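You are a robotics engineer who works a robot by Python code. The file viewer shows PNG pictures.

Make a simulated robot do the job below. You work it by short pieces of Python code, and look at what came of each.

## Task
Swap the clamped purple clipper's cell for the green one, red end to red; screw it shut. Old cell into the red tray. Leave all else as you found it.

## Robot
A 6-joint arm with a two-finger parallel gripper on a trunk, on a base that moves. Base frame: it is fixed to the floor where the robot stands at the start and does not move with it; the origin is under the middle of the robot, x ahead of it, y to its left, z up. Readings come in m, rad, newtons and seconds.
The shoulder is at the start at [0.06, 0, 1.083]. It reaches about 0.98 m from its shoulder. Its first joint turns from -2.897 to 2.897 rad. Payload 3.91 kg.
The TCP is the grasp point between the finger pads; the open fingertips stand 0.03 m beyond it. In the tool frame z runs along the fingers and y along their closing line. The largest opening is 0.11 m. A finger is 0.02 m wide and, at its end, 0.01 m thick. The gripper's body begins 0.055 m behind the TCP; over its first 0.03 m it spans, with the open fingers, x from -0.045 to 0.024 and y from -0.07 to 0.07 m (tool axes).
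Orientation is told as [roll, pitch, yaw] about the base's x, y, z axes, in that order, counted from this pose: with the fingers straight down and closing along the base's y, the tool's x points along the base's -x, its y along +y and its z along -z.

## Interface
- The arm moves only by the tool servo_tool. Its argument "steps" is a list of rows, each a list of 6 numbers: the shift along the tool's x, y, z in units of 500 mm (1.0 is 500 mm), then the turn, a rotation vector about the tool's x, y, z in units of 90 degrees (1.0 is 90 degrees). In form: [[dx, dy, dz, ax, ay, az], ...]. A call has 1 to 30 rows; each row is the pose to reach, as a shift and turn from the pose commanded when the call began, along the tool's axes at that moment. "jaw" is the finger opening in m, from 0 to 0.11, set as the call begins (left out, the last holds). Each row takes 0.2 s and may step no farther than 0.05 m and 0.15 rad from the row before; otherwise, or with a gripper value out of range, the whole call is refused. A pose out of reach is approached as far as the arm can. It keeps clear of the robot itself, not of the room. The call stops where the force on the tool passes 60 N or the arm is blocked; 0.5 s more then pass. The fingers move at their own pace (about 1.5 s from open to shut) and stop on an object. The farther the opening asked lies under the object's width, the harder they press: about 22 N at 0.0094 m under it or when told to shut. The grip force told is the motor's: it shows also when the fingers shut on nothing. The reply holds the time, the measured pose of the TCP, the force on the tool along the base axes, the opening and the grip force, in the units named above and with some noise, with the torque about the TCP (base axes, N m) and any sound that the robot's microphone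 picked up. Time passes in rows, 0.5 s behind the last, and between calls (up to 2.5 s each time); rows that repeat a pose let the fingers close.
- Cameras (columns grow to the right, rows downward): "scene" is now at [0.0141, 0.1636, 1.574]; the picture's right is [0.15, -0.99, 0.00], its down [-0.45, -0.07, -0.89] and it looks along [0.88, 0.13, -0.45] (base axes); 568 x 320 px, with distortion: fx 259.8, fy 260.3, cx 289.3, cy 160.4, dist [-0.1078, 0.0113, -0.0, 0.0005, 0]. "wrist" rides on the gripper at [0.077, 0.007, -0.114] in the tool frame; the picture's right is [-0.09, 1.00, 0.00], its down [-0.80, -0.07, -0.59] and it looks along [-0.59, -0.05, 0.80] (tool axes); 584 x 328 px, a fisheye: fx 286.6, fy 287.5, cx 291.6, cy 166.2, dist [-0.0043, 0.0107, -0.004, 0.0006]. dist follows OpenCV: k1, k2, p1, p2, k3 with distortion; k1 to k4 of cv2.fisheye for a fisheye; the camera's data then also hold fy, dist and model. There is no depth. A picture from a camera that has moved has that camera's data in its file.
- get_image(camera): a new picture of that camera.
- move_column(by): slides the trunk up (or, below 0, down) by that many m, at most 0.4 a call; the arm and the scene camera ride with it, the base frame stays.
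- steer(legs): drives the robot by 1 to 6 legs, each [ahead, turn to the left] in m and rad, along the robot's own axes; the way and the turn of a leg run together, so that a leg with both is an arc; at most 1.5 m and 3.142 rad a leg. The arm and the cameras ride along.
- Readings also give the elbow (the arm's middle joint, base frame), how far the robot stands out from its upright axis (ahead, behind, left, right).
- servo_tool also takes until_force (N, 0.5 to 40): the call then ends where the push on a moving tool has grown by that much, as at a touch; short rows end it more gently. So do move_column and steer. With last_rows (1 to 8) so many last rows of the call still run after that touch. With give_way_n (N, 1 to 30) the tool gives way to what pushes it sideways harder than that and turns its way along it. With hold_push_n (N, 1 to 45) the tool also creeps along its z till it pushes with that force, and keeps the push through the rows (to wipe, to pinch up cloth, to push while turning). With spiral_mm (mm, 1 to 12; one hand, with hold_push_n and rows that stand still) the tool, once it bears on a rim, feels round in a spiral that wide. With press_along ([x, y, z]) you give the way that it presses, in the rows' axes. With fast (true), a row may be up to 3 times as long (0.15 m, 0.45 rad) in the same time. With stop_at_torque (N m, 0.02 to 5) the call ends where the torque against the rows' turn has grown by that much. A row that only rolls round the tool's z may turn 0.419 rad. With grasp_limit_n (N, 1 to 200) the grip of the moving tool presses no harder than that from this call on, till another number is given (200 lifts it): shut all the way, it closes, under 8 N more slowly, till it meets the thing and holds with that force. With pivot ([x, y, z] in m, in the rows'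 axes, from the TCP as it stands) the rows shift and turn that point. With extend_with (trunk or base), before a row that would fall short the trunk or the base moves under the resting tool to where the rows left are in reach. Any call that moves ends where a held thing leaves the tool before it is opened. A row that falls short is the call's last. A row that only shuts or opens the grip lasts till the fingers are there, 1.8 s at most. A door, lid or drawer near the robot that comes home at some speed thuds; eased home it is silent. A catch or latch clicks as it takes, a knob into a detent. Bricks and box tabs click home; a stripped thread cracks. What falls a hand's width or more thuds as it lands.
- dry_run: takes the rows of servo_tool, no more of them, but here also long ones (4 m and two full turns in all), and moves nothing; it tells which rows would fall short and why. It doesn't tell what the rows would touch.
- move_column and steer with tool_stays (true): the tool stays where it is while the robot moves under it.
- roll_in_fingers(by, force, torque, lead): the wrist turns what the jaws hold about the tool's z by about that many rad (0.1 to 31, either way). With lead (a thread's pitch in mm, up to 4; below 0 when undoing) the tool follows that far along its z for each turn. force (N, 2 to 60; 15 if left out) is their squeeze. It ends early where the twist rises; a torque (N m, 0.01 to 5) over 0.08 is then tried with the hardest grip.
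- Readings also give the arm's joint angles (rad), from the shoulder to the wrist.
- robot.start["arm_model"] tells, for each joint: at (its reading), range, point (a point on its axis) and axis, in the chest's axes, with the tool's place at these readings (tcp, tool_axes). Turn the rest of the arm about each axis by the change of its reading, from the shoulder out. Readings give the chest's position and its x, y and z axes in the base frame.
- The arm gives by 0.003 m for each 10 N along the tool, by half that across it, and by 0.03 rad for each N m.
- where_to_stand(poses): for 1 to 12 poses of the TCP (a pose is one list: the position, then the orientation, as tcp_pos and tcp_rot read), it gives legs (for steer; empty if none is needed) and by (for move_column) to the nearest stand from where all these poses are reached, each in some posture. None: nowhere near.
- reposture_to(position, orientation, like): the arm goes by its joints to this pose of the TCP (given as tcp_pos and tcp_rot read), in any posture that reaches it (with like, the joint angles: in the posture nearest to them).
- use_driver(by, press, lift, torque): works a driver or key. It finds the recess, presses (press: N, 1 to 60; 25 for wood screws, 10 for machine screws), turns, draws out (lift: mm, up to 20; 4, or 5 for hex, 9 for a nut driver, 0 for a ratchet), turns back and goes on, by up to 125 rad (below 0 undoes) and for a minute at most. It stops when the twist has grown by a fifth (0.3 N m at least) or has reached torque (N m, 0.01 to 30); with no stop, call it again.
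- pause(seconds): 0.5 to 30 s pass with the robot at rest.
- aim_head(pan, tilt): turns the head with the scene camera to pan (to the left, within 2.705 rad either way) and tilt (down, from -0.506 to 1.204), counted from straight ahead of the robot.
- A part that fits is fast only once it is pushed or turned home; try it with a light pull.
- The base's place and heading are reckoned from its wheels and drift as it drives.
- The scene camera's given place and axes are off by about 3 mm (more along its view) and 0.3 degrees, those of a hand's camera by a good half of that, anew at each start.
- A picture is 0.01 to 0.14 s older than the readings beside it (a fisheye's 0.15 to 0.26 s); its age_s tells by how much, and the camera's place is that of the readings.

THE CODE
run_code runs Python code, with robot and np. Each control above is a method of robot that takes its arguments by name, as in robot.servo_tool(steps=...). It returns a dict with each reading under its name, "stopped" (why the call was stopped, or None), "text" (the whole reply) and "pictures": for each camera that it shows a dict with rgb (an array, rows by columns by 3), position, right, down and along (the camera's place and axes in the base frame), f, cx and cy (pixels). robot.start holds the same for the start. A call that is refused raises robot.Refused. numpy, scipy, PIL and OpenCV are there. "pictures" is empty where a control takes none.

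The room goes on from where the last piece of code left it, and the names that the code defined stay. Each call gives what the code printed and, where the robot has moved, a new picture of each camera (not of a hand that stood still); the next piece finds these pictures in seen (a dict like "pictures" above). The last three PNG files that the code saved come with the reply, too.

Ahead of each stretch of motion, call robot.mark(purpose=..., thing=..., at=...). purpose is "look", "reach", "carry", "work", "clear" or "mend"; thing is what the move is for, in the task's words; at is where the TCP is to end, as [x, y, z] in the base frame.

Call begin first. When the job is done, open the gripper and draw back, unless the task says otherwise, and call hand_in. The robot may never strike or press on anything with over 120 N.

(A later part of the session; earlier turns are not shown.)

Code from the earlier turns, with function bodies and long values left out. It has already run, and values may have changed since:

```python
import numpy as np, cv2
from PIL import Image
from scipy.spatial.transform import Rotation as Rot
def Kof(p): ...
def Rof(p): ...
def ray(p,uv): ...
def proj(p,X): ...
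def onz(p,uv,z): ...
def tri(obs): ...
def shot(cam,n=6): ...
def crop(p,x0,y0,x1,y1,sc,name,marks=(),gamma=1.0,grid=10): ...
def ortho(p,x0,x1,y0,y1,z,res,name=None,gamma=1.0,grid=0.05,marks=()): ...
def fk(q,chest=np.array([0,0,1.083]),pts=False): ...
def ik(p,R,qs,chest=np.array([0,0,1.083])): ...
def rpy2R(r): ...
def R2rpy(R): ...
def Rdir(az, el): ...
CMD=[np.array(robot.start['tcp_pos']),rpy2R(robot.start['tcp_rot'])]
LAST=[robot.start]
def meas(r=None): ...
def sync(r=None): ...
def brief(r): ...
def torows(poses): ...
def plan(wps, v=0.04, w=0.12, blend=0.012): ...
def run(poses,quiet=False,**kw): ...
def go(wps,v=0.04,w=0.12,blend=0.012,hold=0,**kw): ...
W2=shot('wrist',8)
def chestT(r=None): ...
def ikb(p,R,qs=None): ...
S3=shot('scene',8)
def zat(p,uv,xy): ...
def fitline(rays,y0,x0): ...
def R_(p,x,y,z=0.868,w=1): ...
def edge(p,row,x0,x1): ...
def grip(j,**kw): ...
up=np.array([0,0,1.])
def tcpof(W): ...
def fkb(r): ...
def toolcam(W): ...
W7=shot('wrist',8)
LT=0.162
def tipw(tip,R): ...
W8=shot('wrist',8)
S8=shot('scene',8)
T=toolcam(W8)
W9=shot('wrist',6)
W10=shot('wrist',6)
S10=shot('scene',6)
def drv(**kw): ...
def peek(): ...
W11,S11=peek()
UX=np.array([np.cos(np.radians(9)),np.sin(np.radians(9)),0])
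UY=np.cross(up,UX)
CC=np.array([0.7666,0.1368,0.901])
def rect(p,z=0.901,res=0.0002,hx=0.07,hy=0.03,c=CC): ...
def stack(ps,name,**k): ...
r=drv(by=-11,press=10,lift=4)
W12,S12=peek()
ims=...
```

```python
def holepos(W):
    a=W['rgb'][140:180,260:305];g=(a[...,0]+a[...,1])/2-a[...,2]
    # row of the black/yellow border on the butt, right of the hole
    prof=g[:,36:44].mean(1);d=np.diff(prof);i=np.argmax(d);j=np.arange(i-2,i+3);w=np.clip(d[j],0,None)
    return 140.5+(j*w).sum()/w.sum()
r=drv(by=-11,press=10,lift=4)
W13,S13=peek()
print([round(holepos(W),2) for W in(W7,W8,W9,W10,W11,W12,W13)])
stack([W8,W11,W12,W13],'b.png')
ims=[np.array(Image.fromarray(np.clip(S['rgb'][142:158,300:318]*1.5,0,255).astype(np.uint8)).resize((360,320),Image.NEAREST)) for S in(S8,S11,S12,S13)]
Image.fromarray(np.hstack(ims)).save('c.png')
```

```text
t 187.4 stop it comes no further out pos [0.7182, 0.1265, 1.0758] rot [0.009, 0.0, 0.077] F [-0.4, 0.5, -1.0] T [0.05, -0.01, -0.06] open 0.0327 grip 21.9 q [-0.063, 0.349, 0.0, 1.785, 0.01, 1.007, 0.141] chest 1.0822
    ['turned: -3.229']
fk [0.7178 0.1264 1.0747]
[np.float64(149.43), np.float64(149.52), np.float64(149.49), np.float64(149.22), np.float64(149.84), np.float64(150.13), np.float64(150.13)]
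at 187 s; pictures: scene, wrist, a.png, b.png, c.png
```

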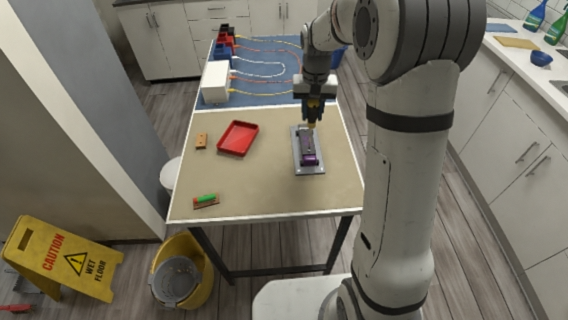

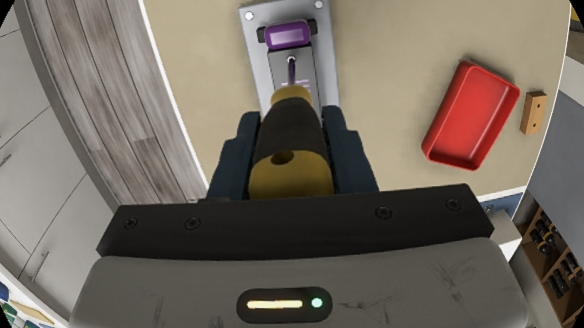

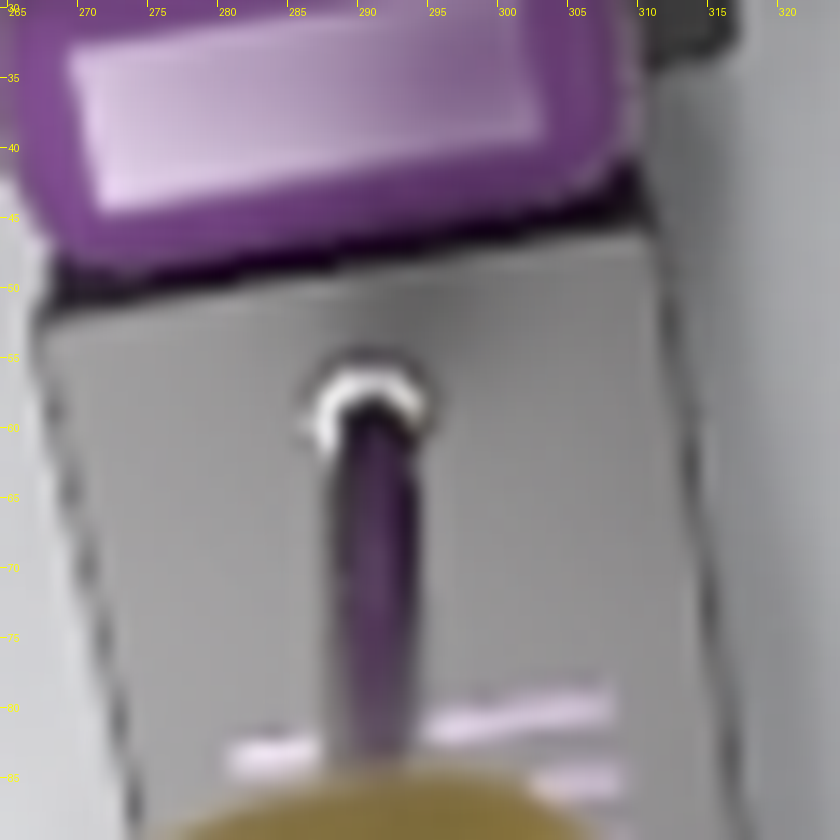

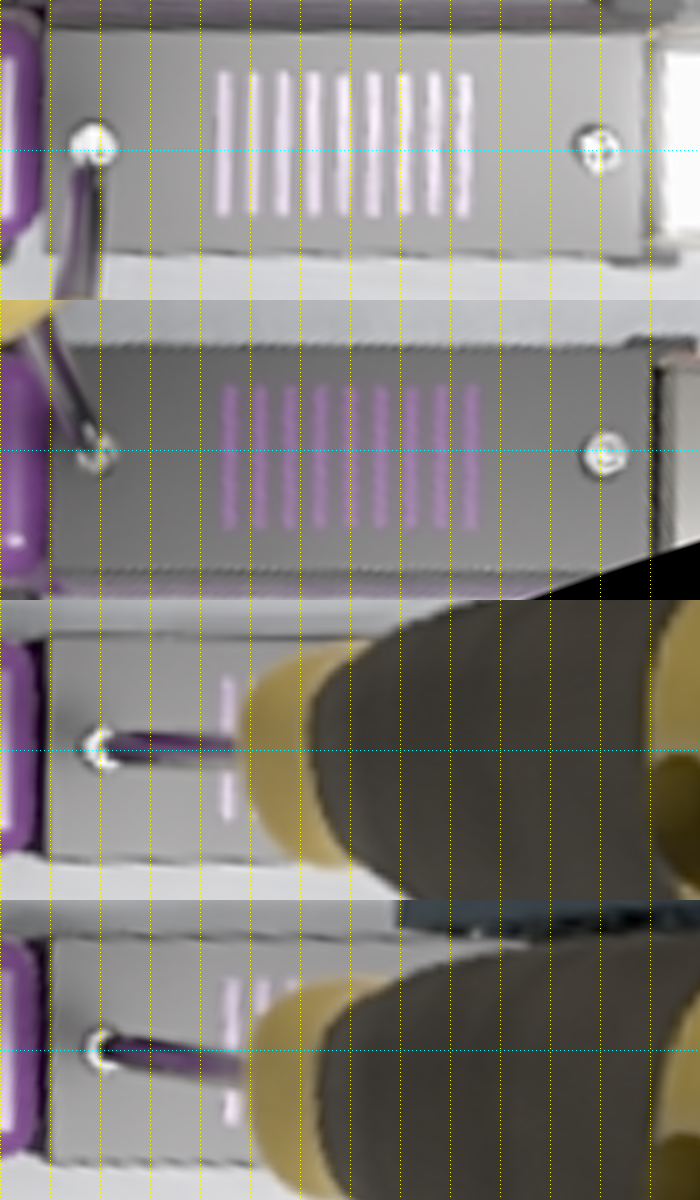

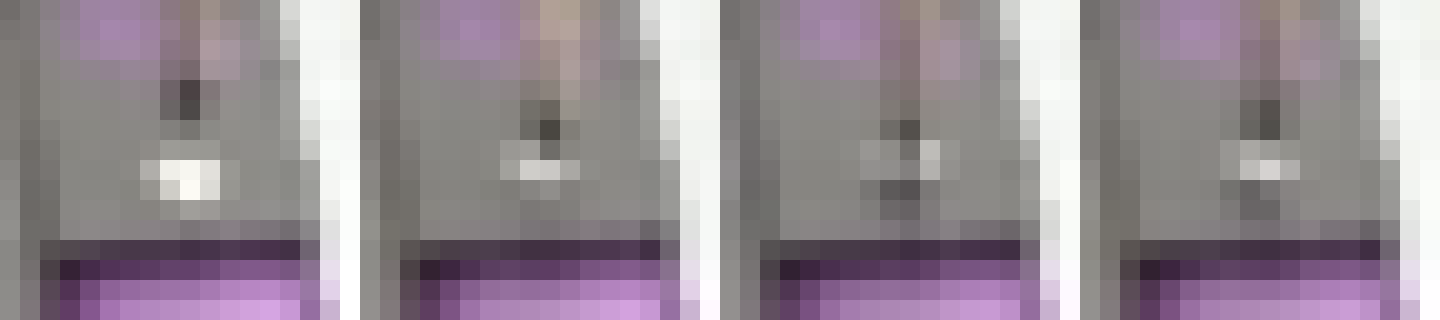

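```python
def sync2(W=None,r=None):
    r=r or LAST[0]
    ps=[meas(r),(fkb(r)[0]+np.array([0.0003,0.0007,0]),fkb(r)[1])];ps.append(ps[1])
    if W is not None: ps.append(tcpof(W))
    CMD[0]=np.mean([p for p,R in ps],0);CMD[1]=Rot.from_matrix([R for p,R in ps]).mean().as_matrix();return CMD[0],R2rpy(CMD[1])
print(sync2(W13),CMD[0]+CMD[1][:,2]*LT)
RY=Rdir(189,90)
A2=np.array([0.8178,0.1437,1.0725])
robot.mark(purpose='carry',thing='screwdriver to the far cover screw',at=list(A2))
r=go([(CMD[0]+0.016*up,CMD[1]),(A2+0.016*up,RY),(A2,RY)],v=0.025,blend=0.005)
W14,S14=peek()
```

```text
(array([0.718 , 0.1273, 1.0752]), array([0.0088, 0.0004, 0.0765])) [0.7178 0.1287 0.9132]
t 189.4 stop None pos [0.8174, 0.1438, 1.0724] rot [-0.005, -0.007, 0.153] F [1.2, -1.0, -1.8] T [0.02, 0.0, -0.02] open 0.0327 grip 21.9 q [-0.059, 0.583, 0.0, 1.414, -0.007, 1.138, 0.07] chest 1.0823
    ["joints allow a turn about the tool's z of: [2.793, -2.967]"]
at 189 s; pictures: scene, wrist, a.png, b.png
```

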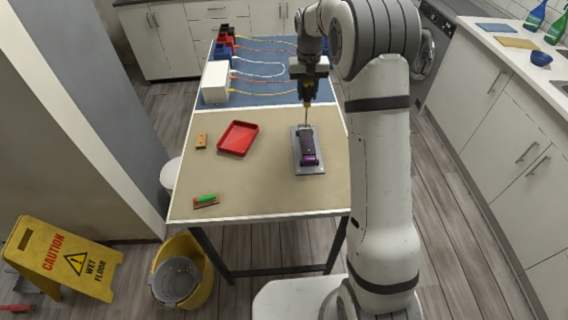

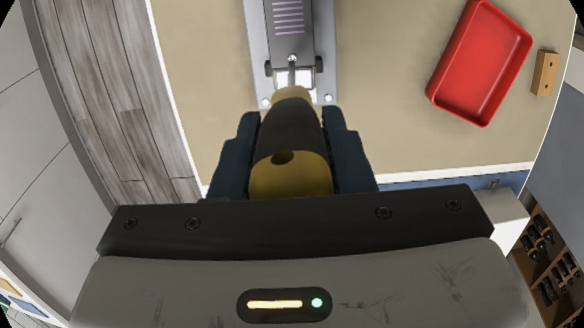

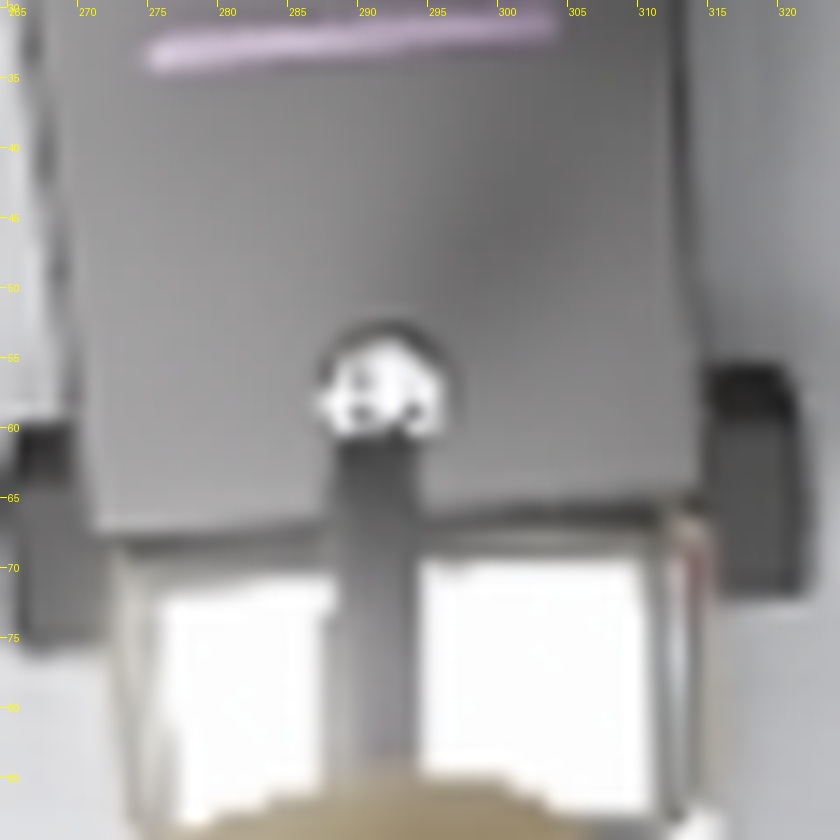

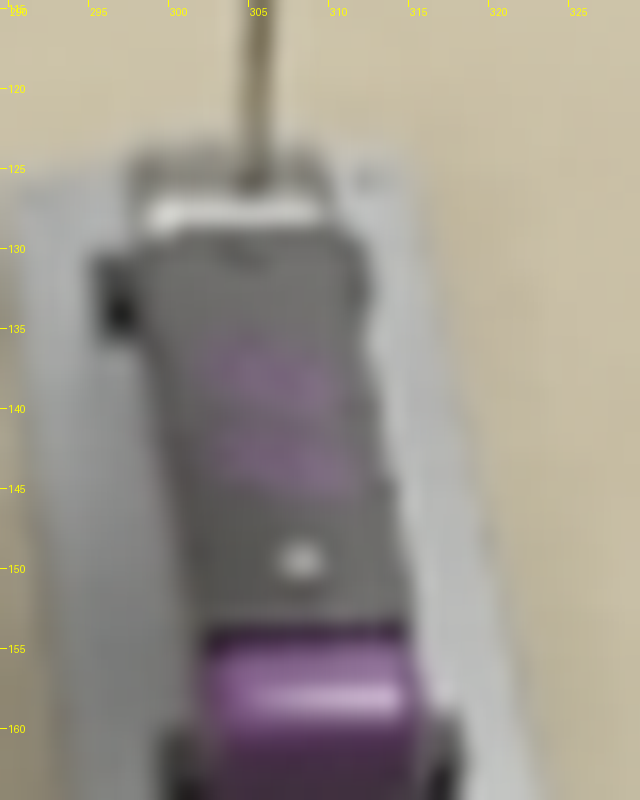

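```python
A2=CMD[0]+RY[:,0]*0.0014+RY[:,1]*0.0003-0.001*up
robot.mark(purpose='work',thing='far cover screw',at=list(A2))
r=run([(A2,RY)])
tot=0
for i in range(4):
    r=drv(by=-60,press=10,lift=4);tot+=r['turned']
    if r['stopped'] or tot<-45: break
print(tot)
W15,S15=peek()
```

```text
t 189.9 stop None pos [0.8163, 0.1451, 1.0697] rot [-0.005, -0.007, 0.153] F [-1.2, -0.3, -0.8] T [0.02, -0.03, 0.01] open 0.0327 grip 22.0 q [-0.061, 0.581, 0.0, 1.421, -0.007, 1.133, 0.072] chest 1.0823
    ["joints allow a turn about the tool's z of: [2.793, -2.967]"]
t 246.0 stop None pos [0.8156, 0.1431, 1.0726] rot [0.001, 0.004, 2.492] F [0.1, 0.4, -0.3] T [0.0, -0.02, 0.01] open 0.0326 grip 22.5 q [-0.059, 0.583, 0.0, 1.412, -0.003, 1.145, -2.272] chest 1.0822
    ['turned: -5.114']
fk [0.8158 0.1439 1.0726]
t 295.5 stop None pos [0.8162, 0.1444, 1.0766] rot [-0.002, 0.002, 2.14] F [-0.1, 0.0, 0.1] T [0.05, -0.03, 0.01] open 0.0326 grip 22.2 q [-0.058, 0.579, 0.0, 1.414, 0.0, 1.147, -1.922] chest 1.0822
    ['turned: -15.935']
fk [0.8148 0.1435 1.0743]
t 345.0 stop it comes no further out pos [0.8165, 0.1431, 1.0745] rot [-0.001, -0.003, 1.787] F [-0.2, -0.1, -1.7] T [0.0, -0.04, 0.0] open 0.0326 grip 21.8 q [-0.058, 0.581, 0.0, 1.408, 0.002, 1.152, -1.571] chest 1.0822
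    ['turned: -15.935']
fk [0.8158 0.1441 1.0751]
-36.984
at 345 s; pictures: scene, wrist, a.png, b.png
```

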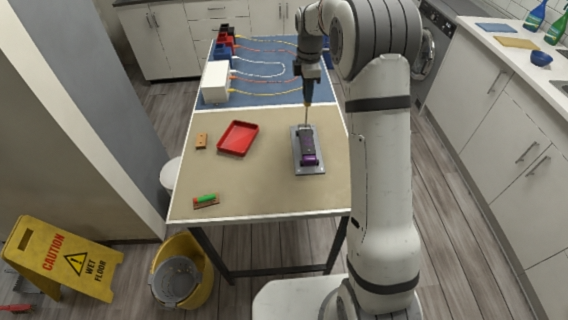

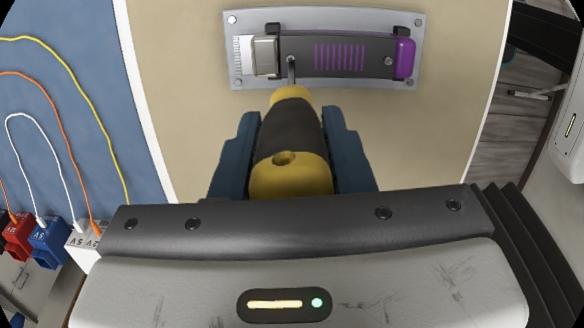

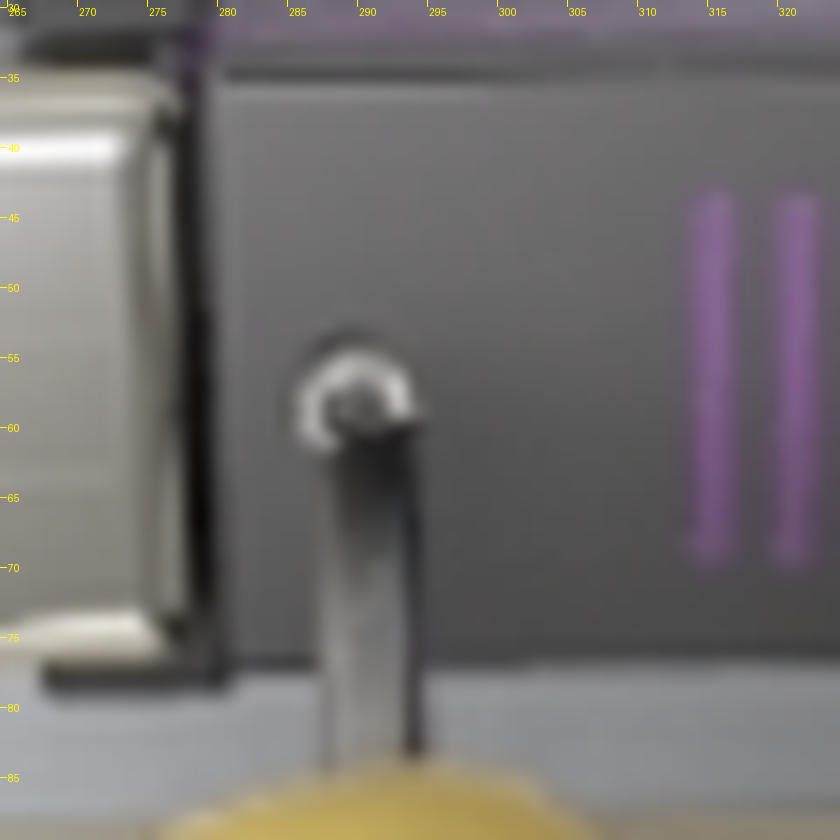

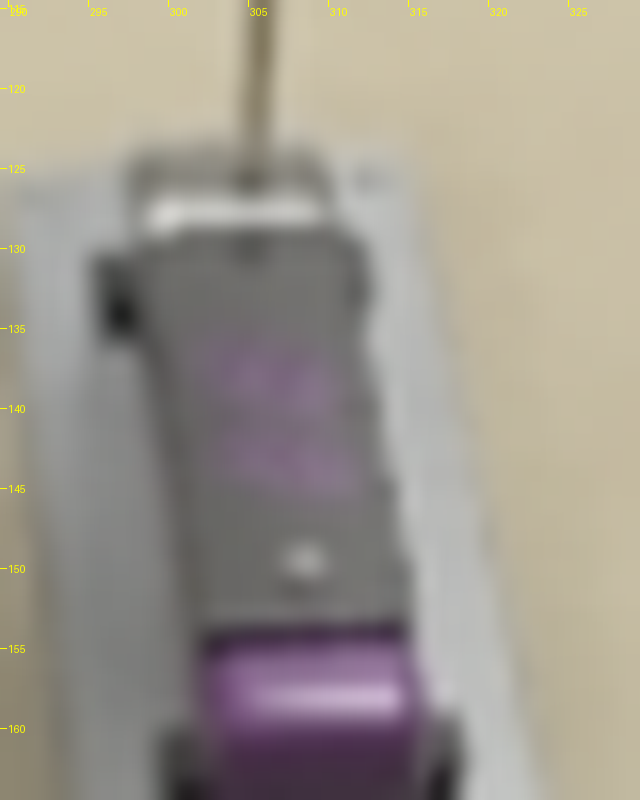

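```python
print(sync2(W15))
def Rz(a): return Rot.from_rotvec([0,0,a]).as_matrix()
def check(poses):
    q=LAST[0]['joint angles'];Q=[]
    for p,R in poses:
        q,e,ok=ikb(p,R,q);Q.append(q)
        if e>1e-3 or not ok: print('bad',p,q,e)
    Q=np.array(Q);print('rows',len(poses),'min',Q.min(0),'max',Q.max(0),'step',np.abs(np.diff(Q,axis=0)).max(0))
G3=np.array([0.5925,-0.022,0.867]);RG3=Rdir(98.5,2.7)
wp=[(CMD[0]+0.025*up,CMD[1]),tipw([0.74,0.13,0.95],Rdir(99,85)@Rz(-2.05)),tipw([0.67,0.13,0.95],Rdir(99,66)@Rz(-1.0)),tipw([0.61,0.13,0.935],Rdir(99,35)@Rz(-0.1)),(G3+0.04*up,Rdir(98.5,6)),(G3+0.005*up,RG3)]
ps=plan(wp,v=0.04,w=0.14,blend=0.008);check(ps)
robot.mark(purpose='carry',thing='screwdriver',at=list(G3))
r=run(ps)
r=run([(G3+z*up,RG3) for z in(0.003,0.0015,0.0005,-0.0005,-0.0015)],until_force=2)
W16=shot('wrist',4)
```

```text
(array([0.816 , 0.1441, 1.0749]), array([ 0.0002, -0.002 ,  1.787 ]))
rows 31 min [-0.0579  0.2652  0.      1.3813  0.0022  1.1213 -1.5704] max [0.6984 1.0692 0.     2.0356 0.8839 1.6217 0.4265] step [0.0454 0.1394 0.     0.039  0.0493 0.0717 0.1283]
t 352.1 stop None pos [0.5938, -0.0226, 0.872] rot [-0.032, 1.523, -1.453] F [0.0, 1.1, -1.2] T [-0.04, -0.02, 0.01] open 0.0326 grip 22.2 q [0.7, 1.072, 0.0, 1.915, 0.883, 1.62, 0.122] chest 1.0823
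    ["joints allow a turn about the tool's z of: [2.793, -3.142]"]
t 353.9 stop stopped in row 5: the force on the tool changed by as much as was asked; the commanded pose now lies on the row's line, as far along as the tool got pos [0.5925, -0.024, 0.8662] rot [-0.045, 1.523, -1.466] F [-0.8, 0.1, -0.5] T [-0.02, -0.01, -0.02] open 0.0326 grip 22.0 q [0.703, 1.084, 0.0, 1.909, 0.88, 1.616, 0.115] chest 1.0823
    ["joints allow a turn about the tool's z of: [2.793, -2.967]", "stopped in row 5: the force on the tool changed by as much as was asked; the commanded pose now lies on the row's line, as far along as the tool got"]
at 354 s; pictures: scene, wrist
```

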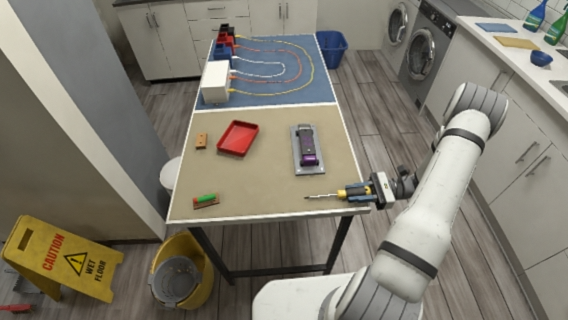

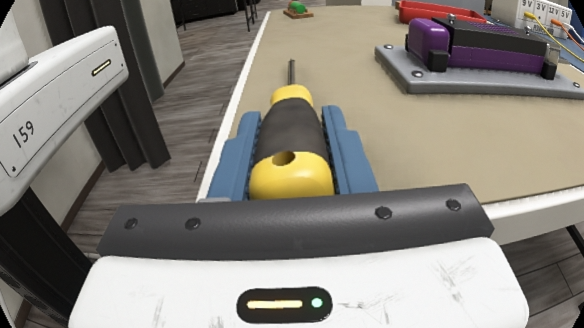

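```python
print(sync2(W16));GD=(CMD[0].copy(),CMD[1].copy())
robot.mark(purpose='clear',thing='screwdriver',at=list(CMD[0]+0.05*up))
r=grip(0.066)
W17=shot('wrist',6);S17=shot('scene',6)
CC=np.array([0.7668,0.1360,0.901])
pre=np.array([CC[0],CC[1],0.955])
ps=plan([(GD[0]+0.055*up,Rdir(98.5,8)),([0.68,0.06,0.99],Rdir(99,55)@Rz(-0.7)),(pre+[-0.01,-0.005,0.02],Rdir(99,86)@Rz(-1.45)),(pre,RY)],v=0.04,w=0.13,blend=0.012);check(ps)
robot.mark(purpose='reach',thing='clipper cover',at=list(pre))
r=run(ps)
W18=shot('wrist',8);S18=shot('scene',6)
print(tcpof(W18)[0],fkb(r)[0],CMD[0])
crop(W17,220,40,380,200,6,'c.png',marks=[proj(T,[0,0,t]) for t in(0,0.03,0.06,0.1,0.14,0.163)],grid=5)
crop(W18,210,0,380,200,6,'a.png',gamma=0.7)
stack([W2,W18],'b.png')
```

```text
(array([ 0.5919, -0.0234,  0.8654]), array([-0.0366,  1.5218, -1.4597]))
t 354.9 stop None pos [0.592, -0.0235, 0.8649] rot [-0.048, 1.523, -1.469] F [-0.9, 0.2, 0.4] T [-0.06, 0.01, 0.0] open 0.0657 grip 0.1 q [0.702, 1.086, 0.0, 1.906, 0.881, 1.618, 0.117] chest 1.0823
    ['mean force: [0.01, -0.09, 0.26]', "joints allow a turn about the tool's z of: [2.793, -2.967]"]
rows 20 min [-0.0635  0.4755  0.      1.7173 -0.      0.8106  0.066 ] max [0.7011 1.0419 0.     1.9974 0.8792 1.6067 0.1673] step [0.051  0.0873 0.     0.042  0.0942 0.0765 0.0319]
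t 359.4 stop None pos [0.7662, 0.1361, 0.9571] rot [0.003, -0.004, 0.156] F [-0.3, -0.5, -0.8] T [-0.03, 0.03, 0.0] open 0.0657 grip 0.0 q [-0.065, 0.607, 0.0, 1.721, 0.003, 0.81, 0.065] chest 1.0823
    ["joints allow a turn about the tool's z of: [2.793, -2.967]"]
[0.764  0.1383 0.9577] [0.766  0.1371 0.9577] [0.7668 0.136  0.955 ]
at 359 s; pictures: scene, wrist, c.png, a.png, b.png
```

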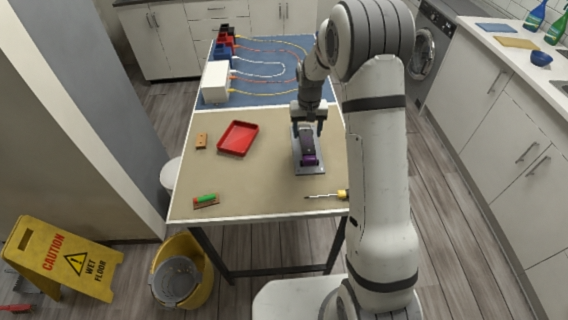

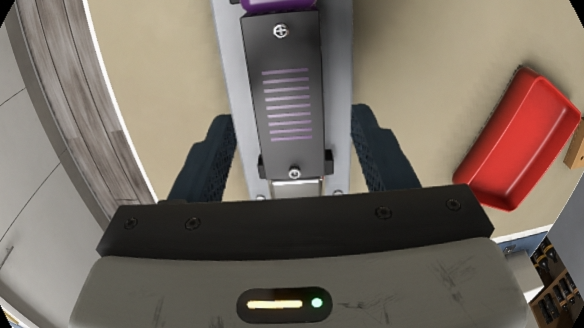

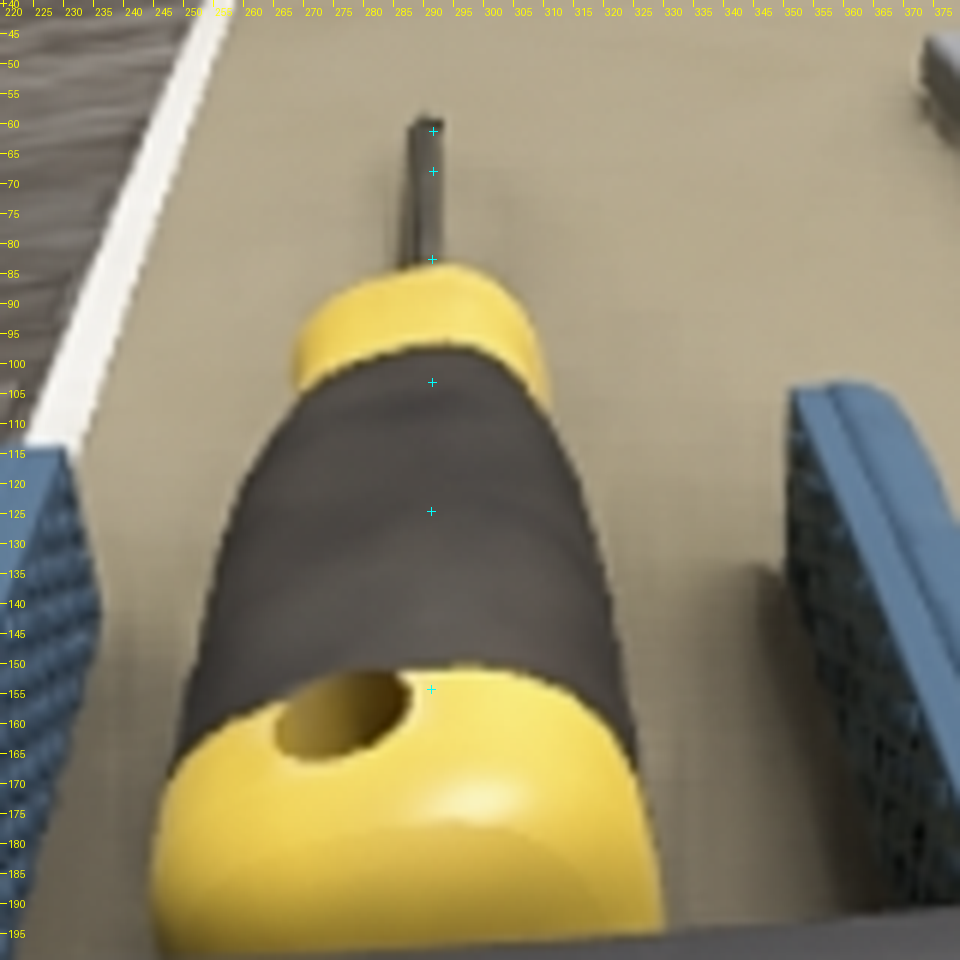

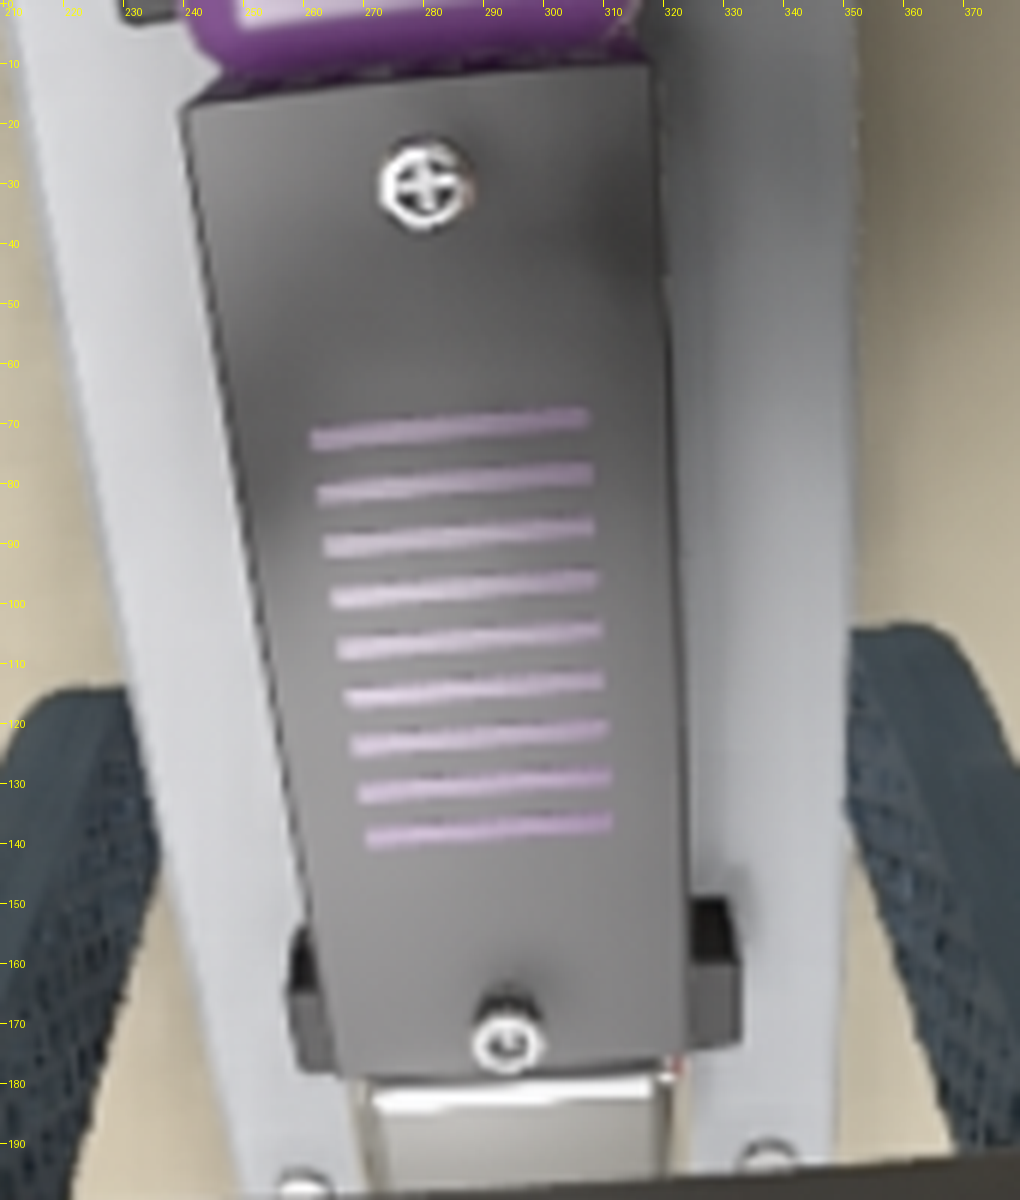

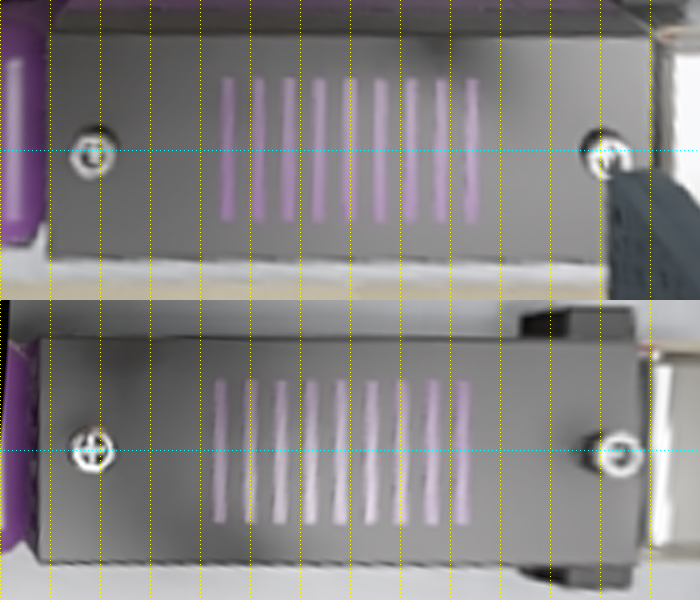

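```python
print(sync2(W18))
GC=np.array([CMD[0][0]+0.0009,CMD[0][1]-0.002,0.919])
robot.mark(purpose='reach',thing='clipper cover',at=list(GC))
r=go([(GC,RY)],v=0.018,jaw=0.06)
r=grip(0.0,grasp_limit_n=15)
W19=shot('wrist',8);S19=shot('scene',6)
print(tcpof(W19)[0],fkb(r)[0],CMD[0]);rC=r
crop(W19,200,0,390,200,6,'a.png',gamma=0.7)
```

```text
(array([0.7657, 0.1375, 0.9576]), array([ 0.003 , -0.0037,  0.1567]))
t 360.7 stop None pos [0.7672, 0.1346, 0.9195] rot [-0.005, -0.002, 0.159] F [-1.0, -0.6, -1.0] T [-0.01, 0.05, -0.01] open 0.0595 grip 0.1 q [-0.063, 0.67, 0.0, 1.735, -0.009, 0.737, 0.072] chest 1.0823
    ["joints allow a turn about the tool's z of: [2.967, -2.967]"]
t 361.6 stop None pos [0.7675, 0.1349, 0.9192] rot [-0.005, -0.002, 0.159] F [-1.1, 2.1, 0.9] T [0.02, 0.0, 0.02] open 0.0456 grip 14.6 q [-0.063, 0.67, 0.0, 1.733, -0.007, 0.737, 0.072] chest 1.0823
    ['mean force: [0.05, 0.74, 0.16]', "joints allow a turn about the tool's z of: [2.967, -2.967]"]
[0.7659 0.1353 0.9189] [0.7671 0.1351 0.9193] [0.7666 0.1355 0.919 ]
at 362 s; pictures: scene, wrist, a.png
```

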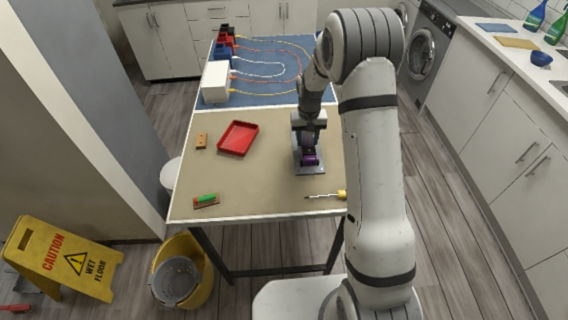

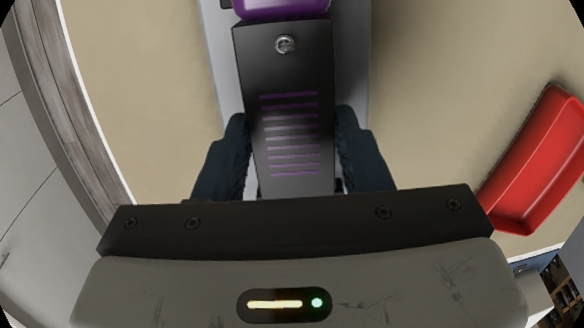

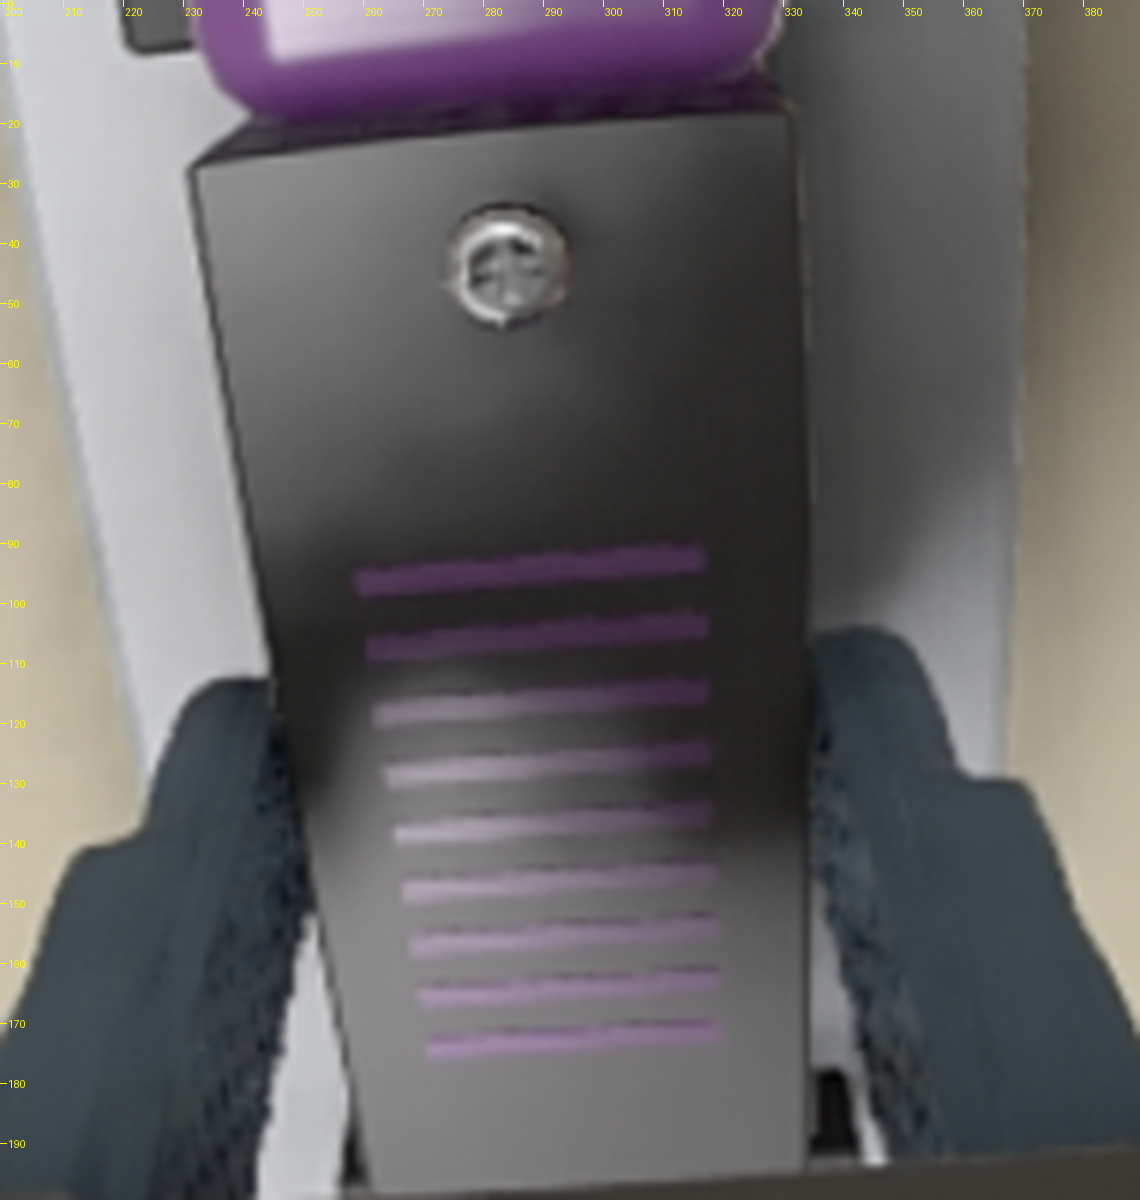

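```python
PC=GC+UY*0.115-UX*0.02;PC[2]=0.919-0.036
robot.mark(purpose='carry',thing='clipper cover',at=list(PC))
r=run([(GC+z*up,RY) for z in(0.002,0.005,0.009,0.014,0.019,0.024,0.029,0.034)],until_force=7)
W20=shot('wrist',8);S20=shot('scene',6)
crop(W20,200,0,390,200,5,'a.png',gamma=0.7)
crop(S20,270,100,340,180,12,'b.png',gamma=0.7)
```

```text
t 363.6 stop None pos [0.7671, 0.1359, 0.9526] rot [-0.005, -0.002, 0.159] F [0.0, 0.3, -0.2] T [-0.03, -0.01, 0.0] open 0.0454 grip 14.5 q [-0.063, 0.618, 0.0, 1.721, -0.007, 0.801, 0.072] chest 1.0823
    ["joints allow a turn about the tool's z of: [2.793, -2.967]"]
at 364 s; pictures: scene, wrist, a.png, b.png
```

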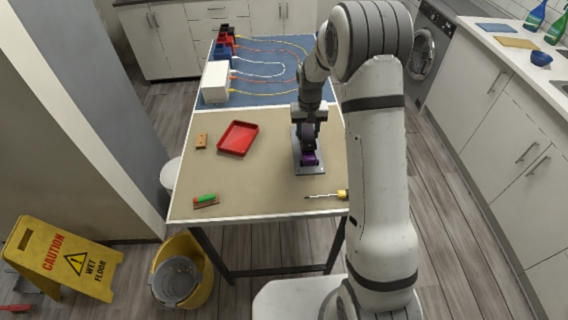

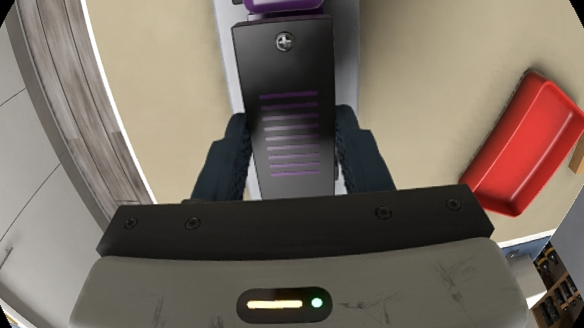

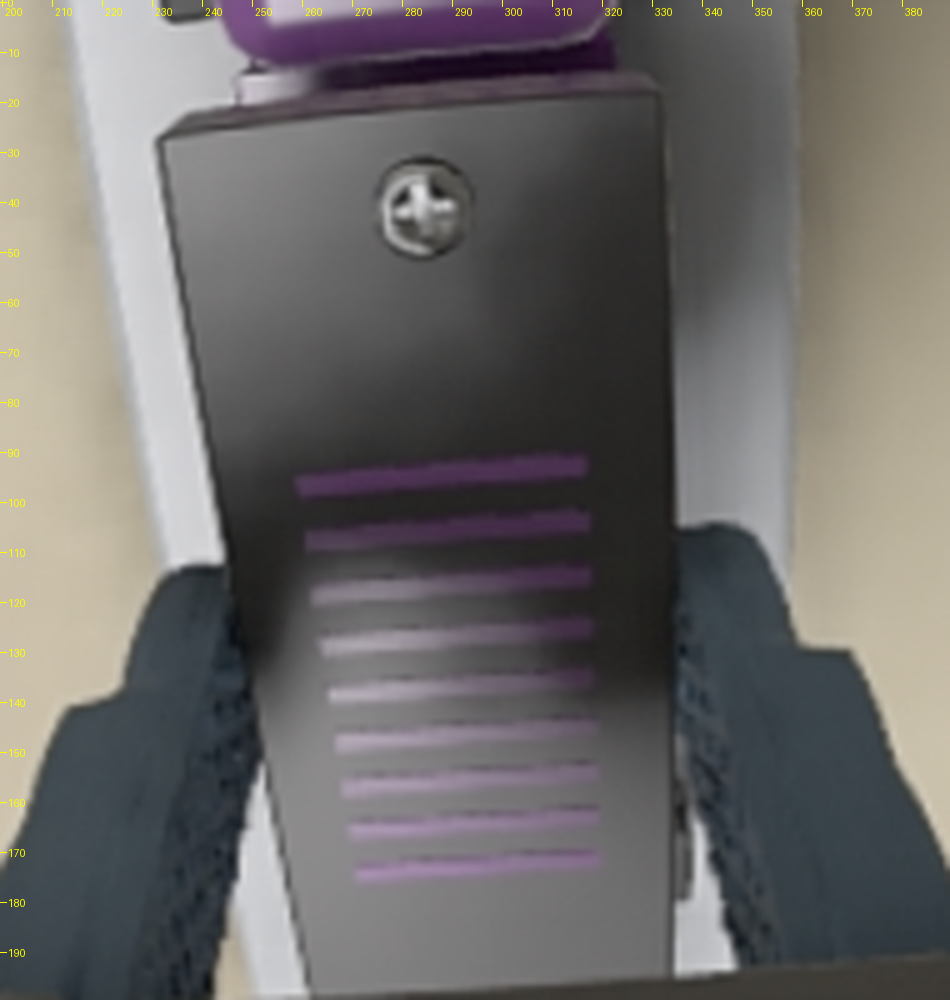

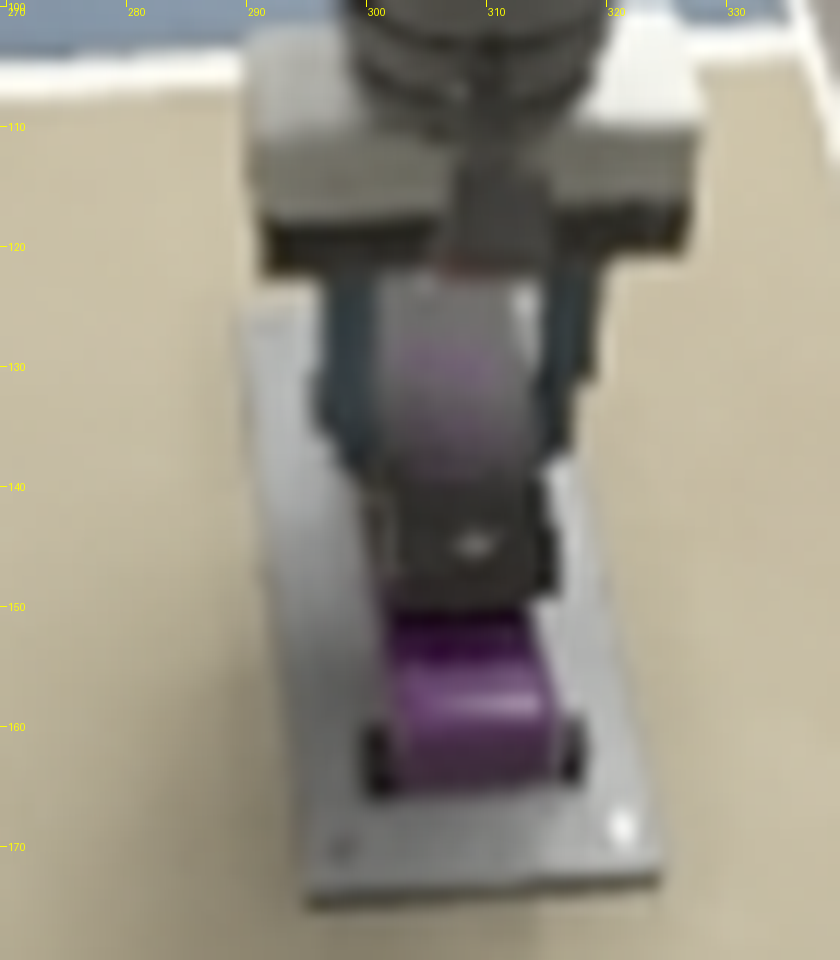

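```python
hi=PC.copy();hi[2]=0.955;lo=PC.copy();lo[2]=0.896
r=go([(hi,RY),(lo,RY)],v=0.025,blend=0.012)
r=run([(np.r_[PC[:2],z],RY) for z in np.arange(0.893,0.8785,-0.002)],until_force=2.5)
W21=shot('wrist',8);S21=shot('scene',6)
print(tcpof(W21)[0],fkb(r)[0])
crop(W21,0,0,390,220,3,'a.png',gamma=0.7,grid=20)
crop(S21,250,100,340,180,12,'b.png',gamma=0.7)
```

```text
t 366.0 stop None pos [0.7313, 0.2454, 0.8943] rot [-0.001, -0.001, 0.157] F [-0.2, -0.2, -0.6] T [-0.03, 0.0, -0.02] open 0.0454 grip 14.3 q [-0.271, 0.714, 0.0, 1.737, 0.0, 0.691, 0.272] chest 1.0823
    ["joints allow a turn about the tool's z of: [2.618, -3.142]"]
t 367.7 stop stopped in row 6: the force on the tool changed by as much as was asked; the commanded pose now lies on the row's line, as far along as the tool got pos [0.7303, 0.245, 0.8849] rot [-0.001, 0.0, 0.157] F [0.3, 0.2, 1.4] T [-0.03, 0.08, -0.01] open 0.0454 grip 13.9 q [-0.269, 0.73, 0.0, 1.74, 0.0, 0.672, 0.272] chest 1.0822
    ["joints allow a turn about the tool's z of: [2.618, -3.142]", "stopped in row 6: the force on the tool changed by as much as was asked; the commanded pose now lies on the row's line, as far along as the tool got"]
[0.7272 0.2444 0.8855] [0.7296 0.2436 0.884 ]
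at 368 s; pictures: scene, wrist, a.png, b.png
```

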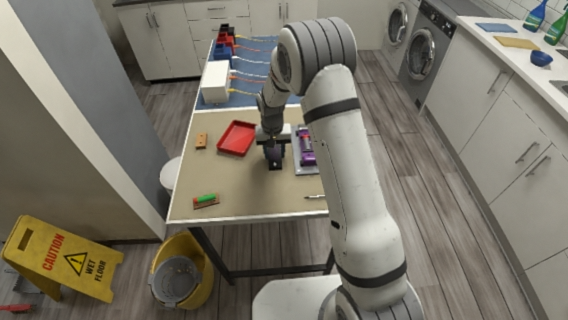

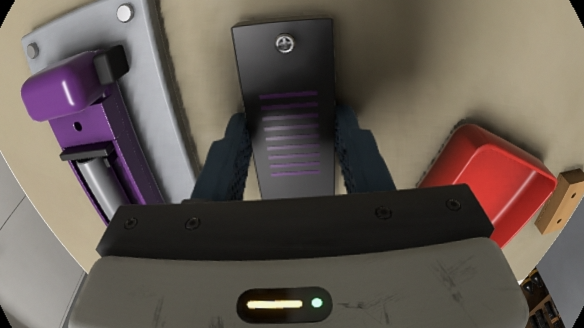

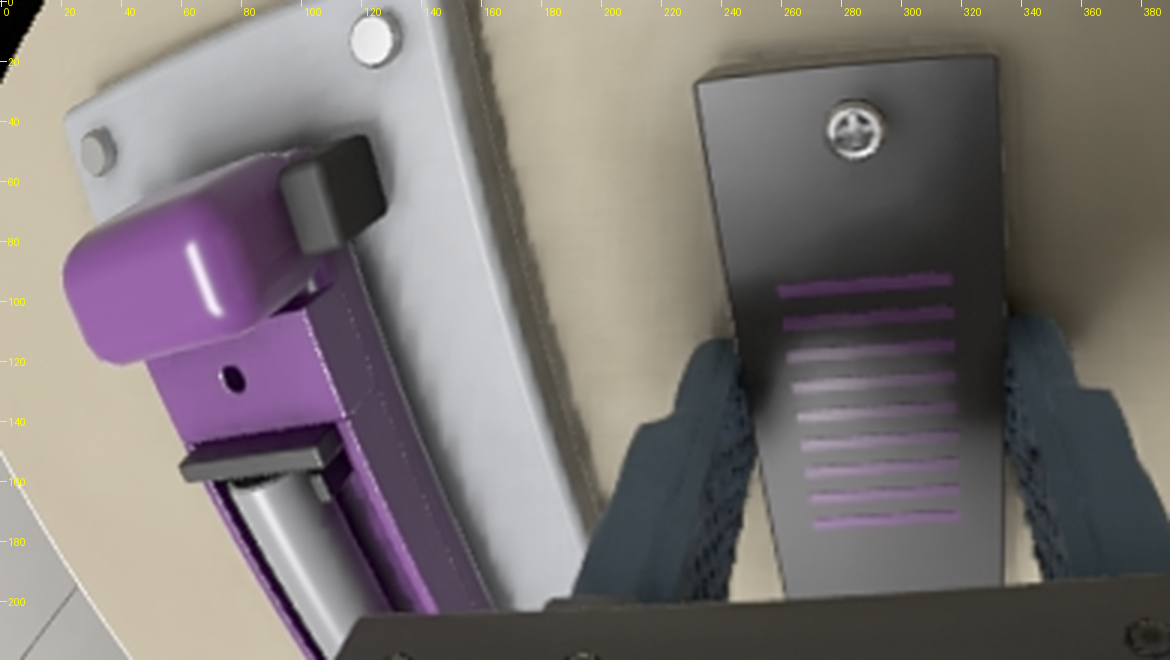

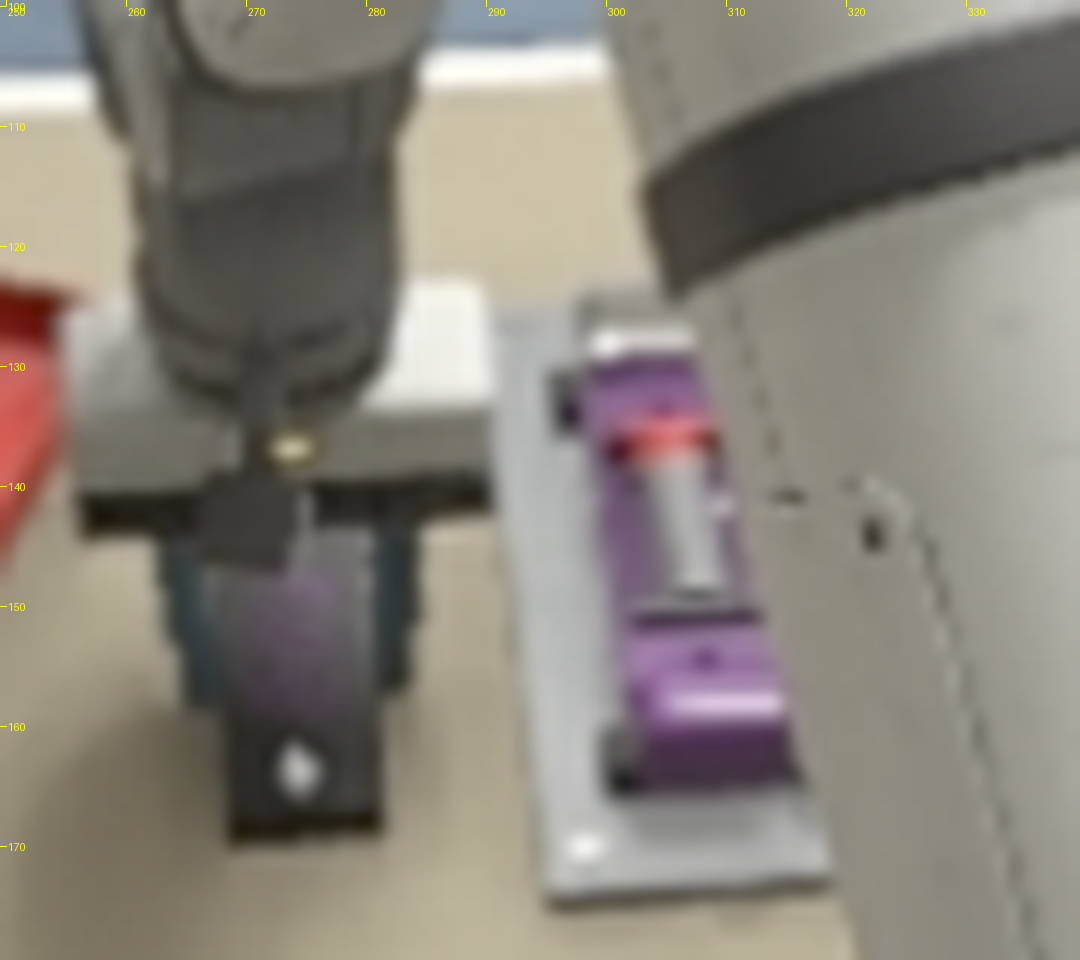

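```python
print(sync2(W21));PCm=(CMD[0].copy(),CMD[1].copy());rP=r
robot.mark(purpose='clear',thing='clipper cover',at=list(CMD[0]+0.07*up))
r=grip(0.06)
W22=shot('wrist',6)
pre=np.array([CC[0],CC[1],0.945])
robot.mark(purpose='reach',thing='old cell',at=list(pre))
r=go([(np.r_[CMD[0][:2],0.96],RY),(pre+0.012*up,RY),(pre,RY)],v=0.03,blend=0.012)
W23=shot('wrist',8);S23=shot('scene',6)
print(tcpof(W23)[0],fkb(r)[0],CMD[0]);r23=r
crop(W23,210,0,380,200,6,'a.png',gamma=0.7)
crop(W22,40,110,160,220,9,'b.png',gamma=0.6,grid=5)
stack([W22,W23],'c.png',z=0.89)
```

```text
(array([0.7293, 0.2445, 0.8846]), array([-0.0002, -0.0002,  0.1568]))
t 368.2 stop None pos [0.7305, 0.2444, 0.8849] rot [-0.001, 0.0, 0.157] F [0.0, 0.2, 0.0] T [-0.02, -0.05, 0.0] open 0.0597 grip 0.0 q [-0.271, 0.728, 0.0, 1.744, -0.002, 0.67, 0.274] chest 1.0822
    ['mean force: [-0.35, 0.35, 0.79]', "joints allow a turn about the tool's z of: [2.618, -3.142]"]
t 370.5 stop None pos [0.7672, 0.1369, 0.9464] rot [-0.001, 0.0, 0.157] F [0.0, 0.1, 0.1] T [-0.04, 0.04, 0.0] open 0.0597 grip 0.1 q [-0.063, 0.627, 0.0, 1.724, 0.0, 0.791, 0.065] chest 1.0823
    ["joints allow a turn about the tool's z of: [2.793, -2.967]"]
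[0.7656 0.1377 0.9456] [0.7663 0.1357 0.9457] [0.7668 0.136  0.945 ]
at 370 s; pictures: scene, wrist, a.png, b.png, c.png
```

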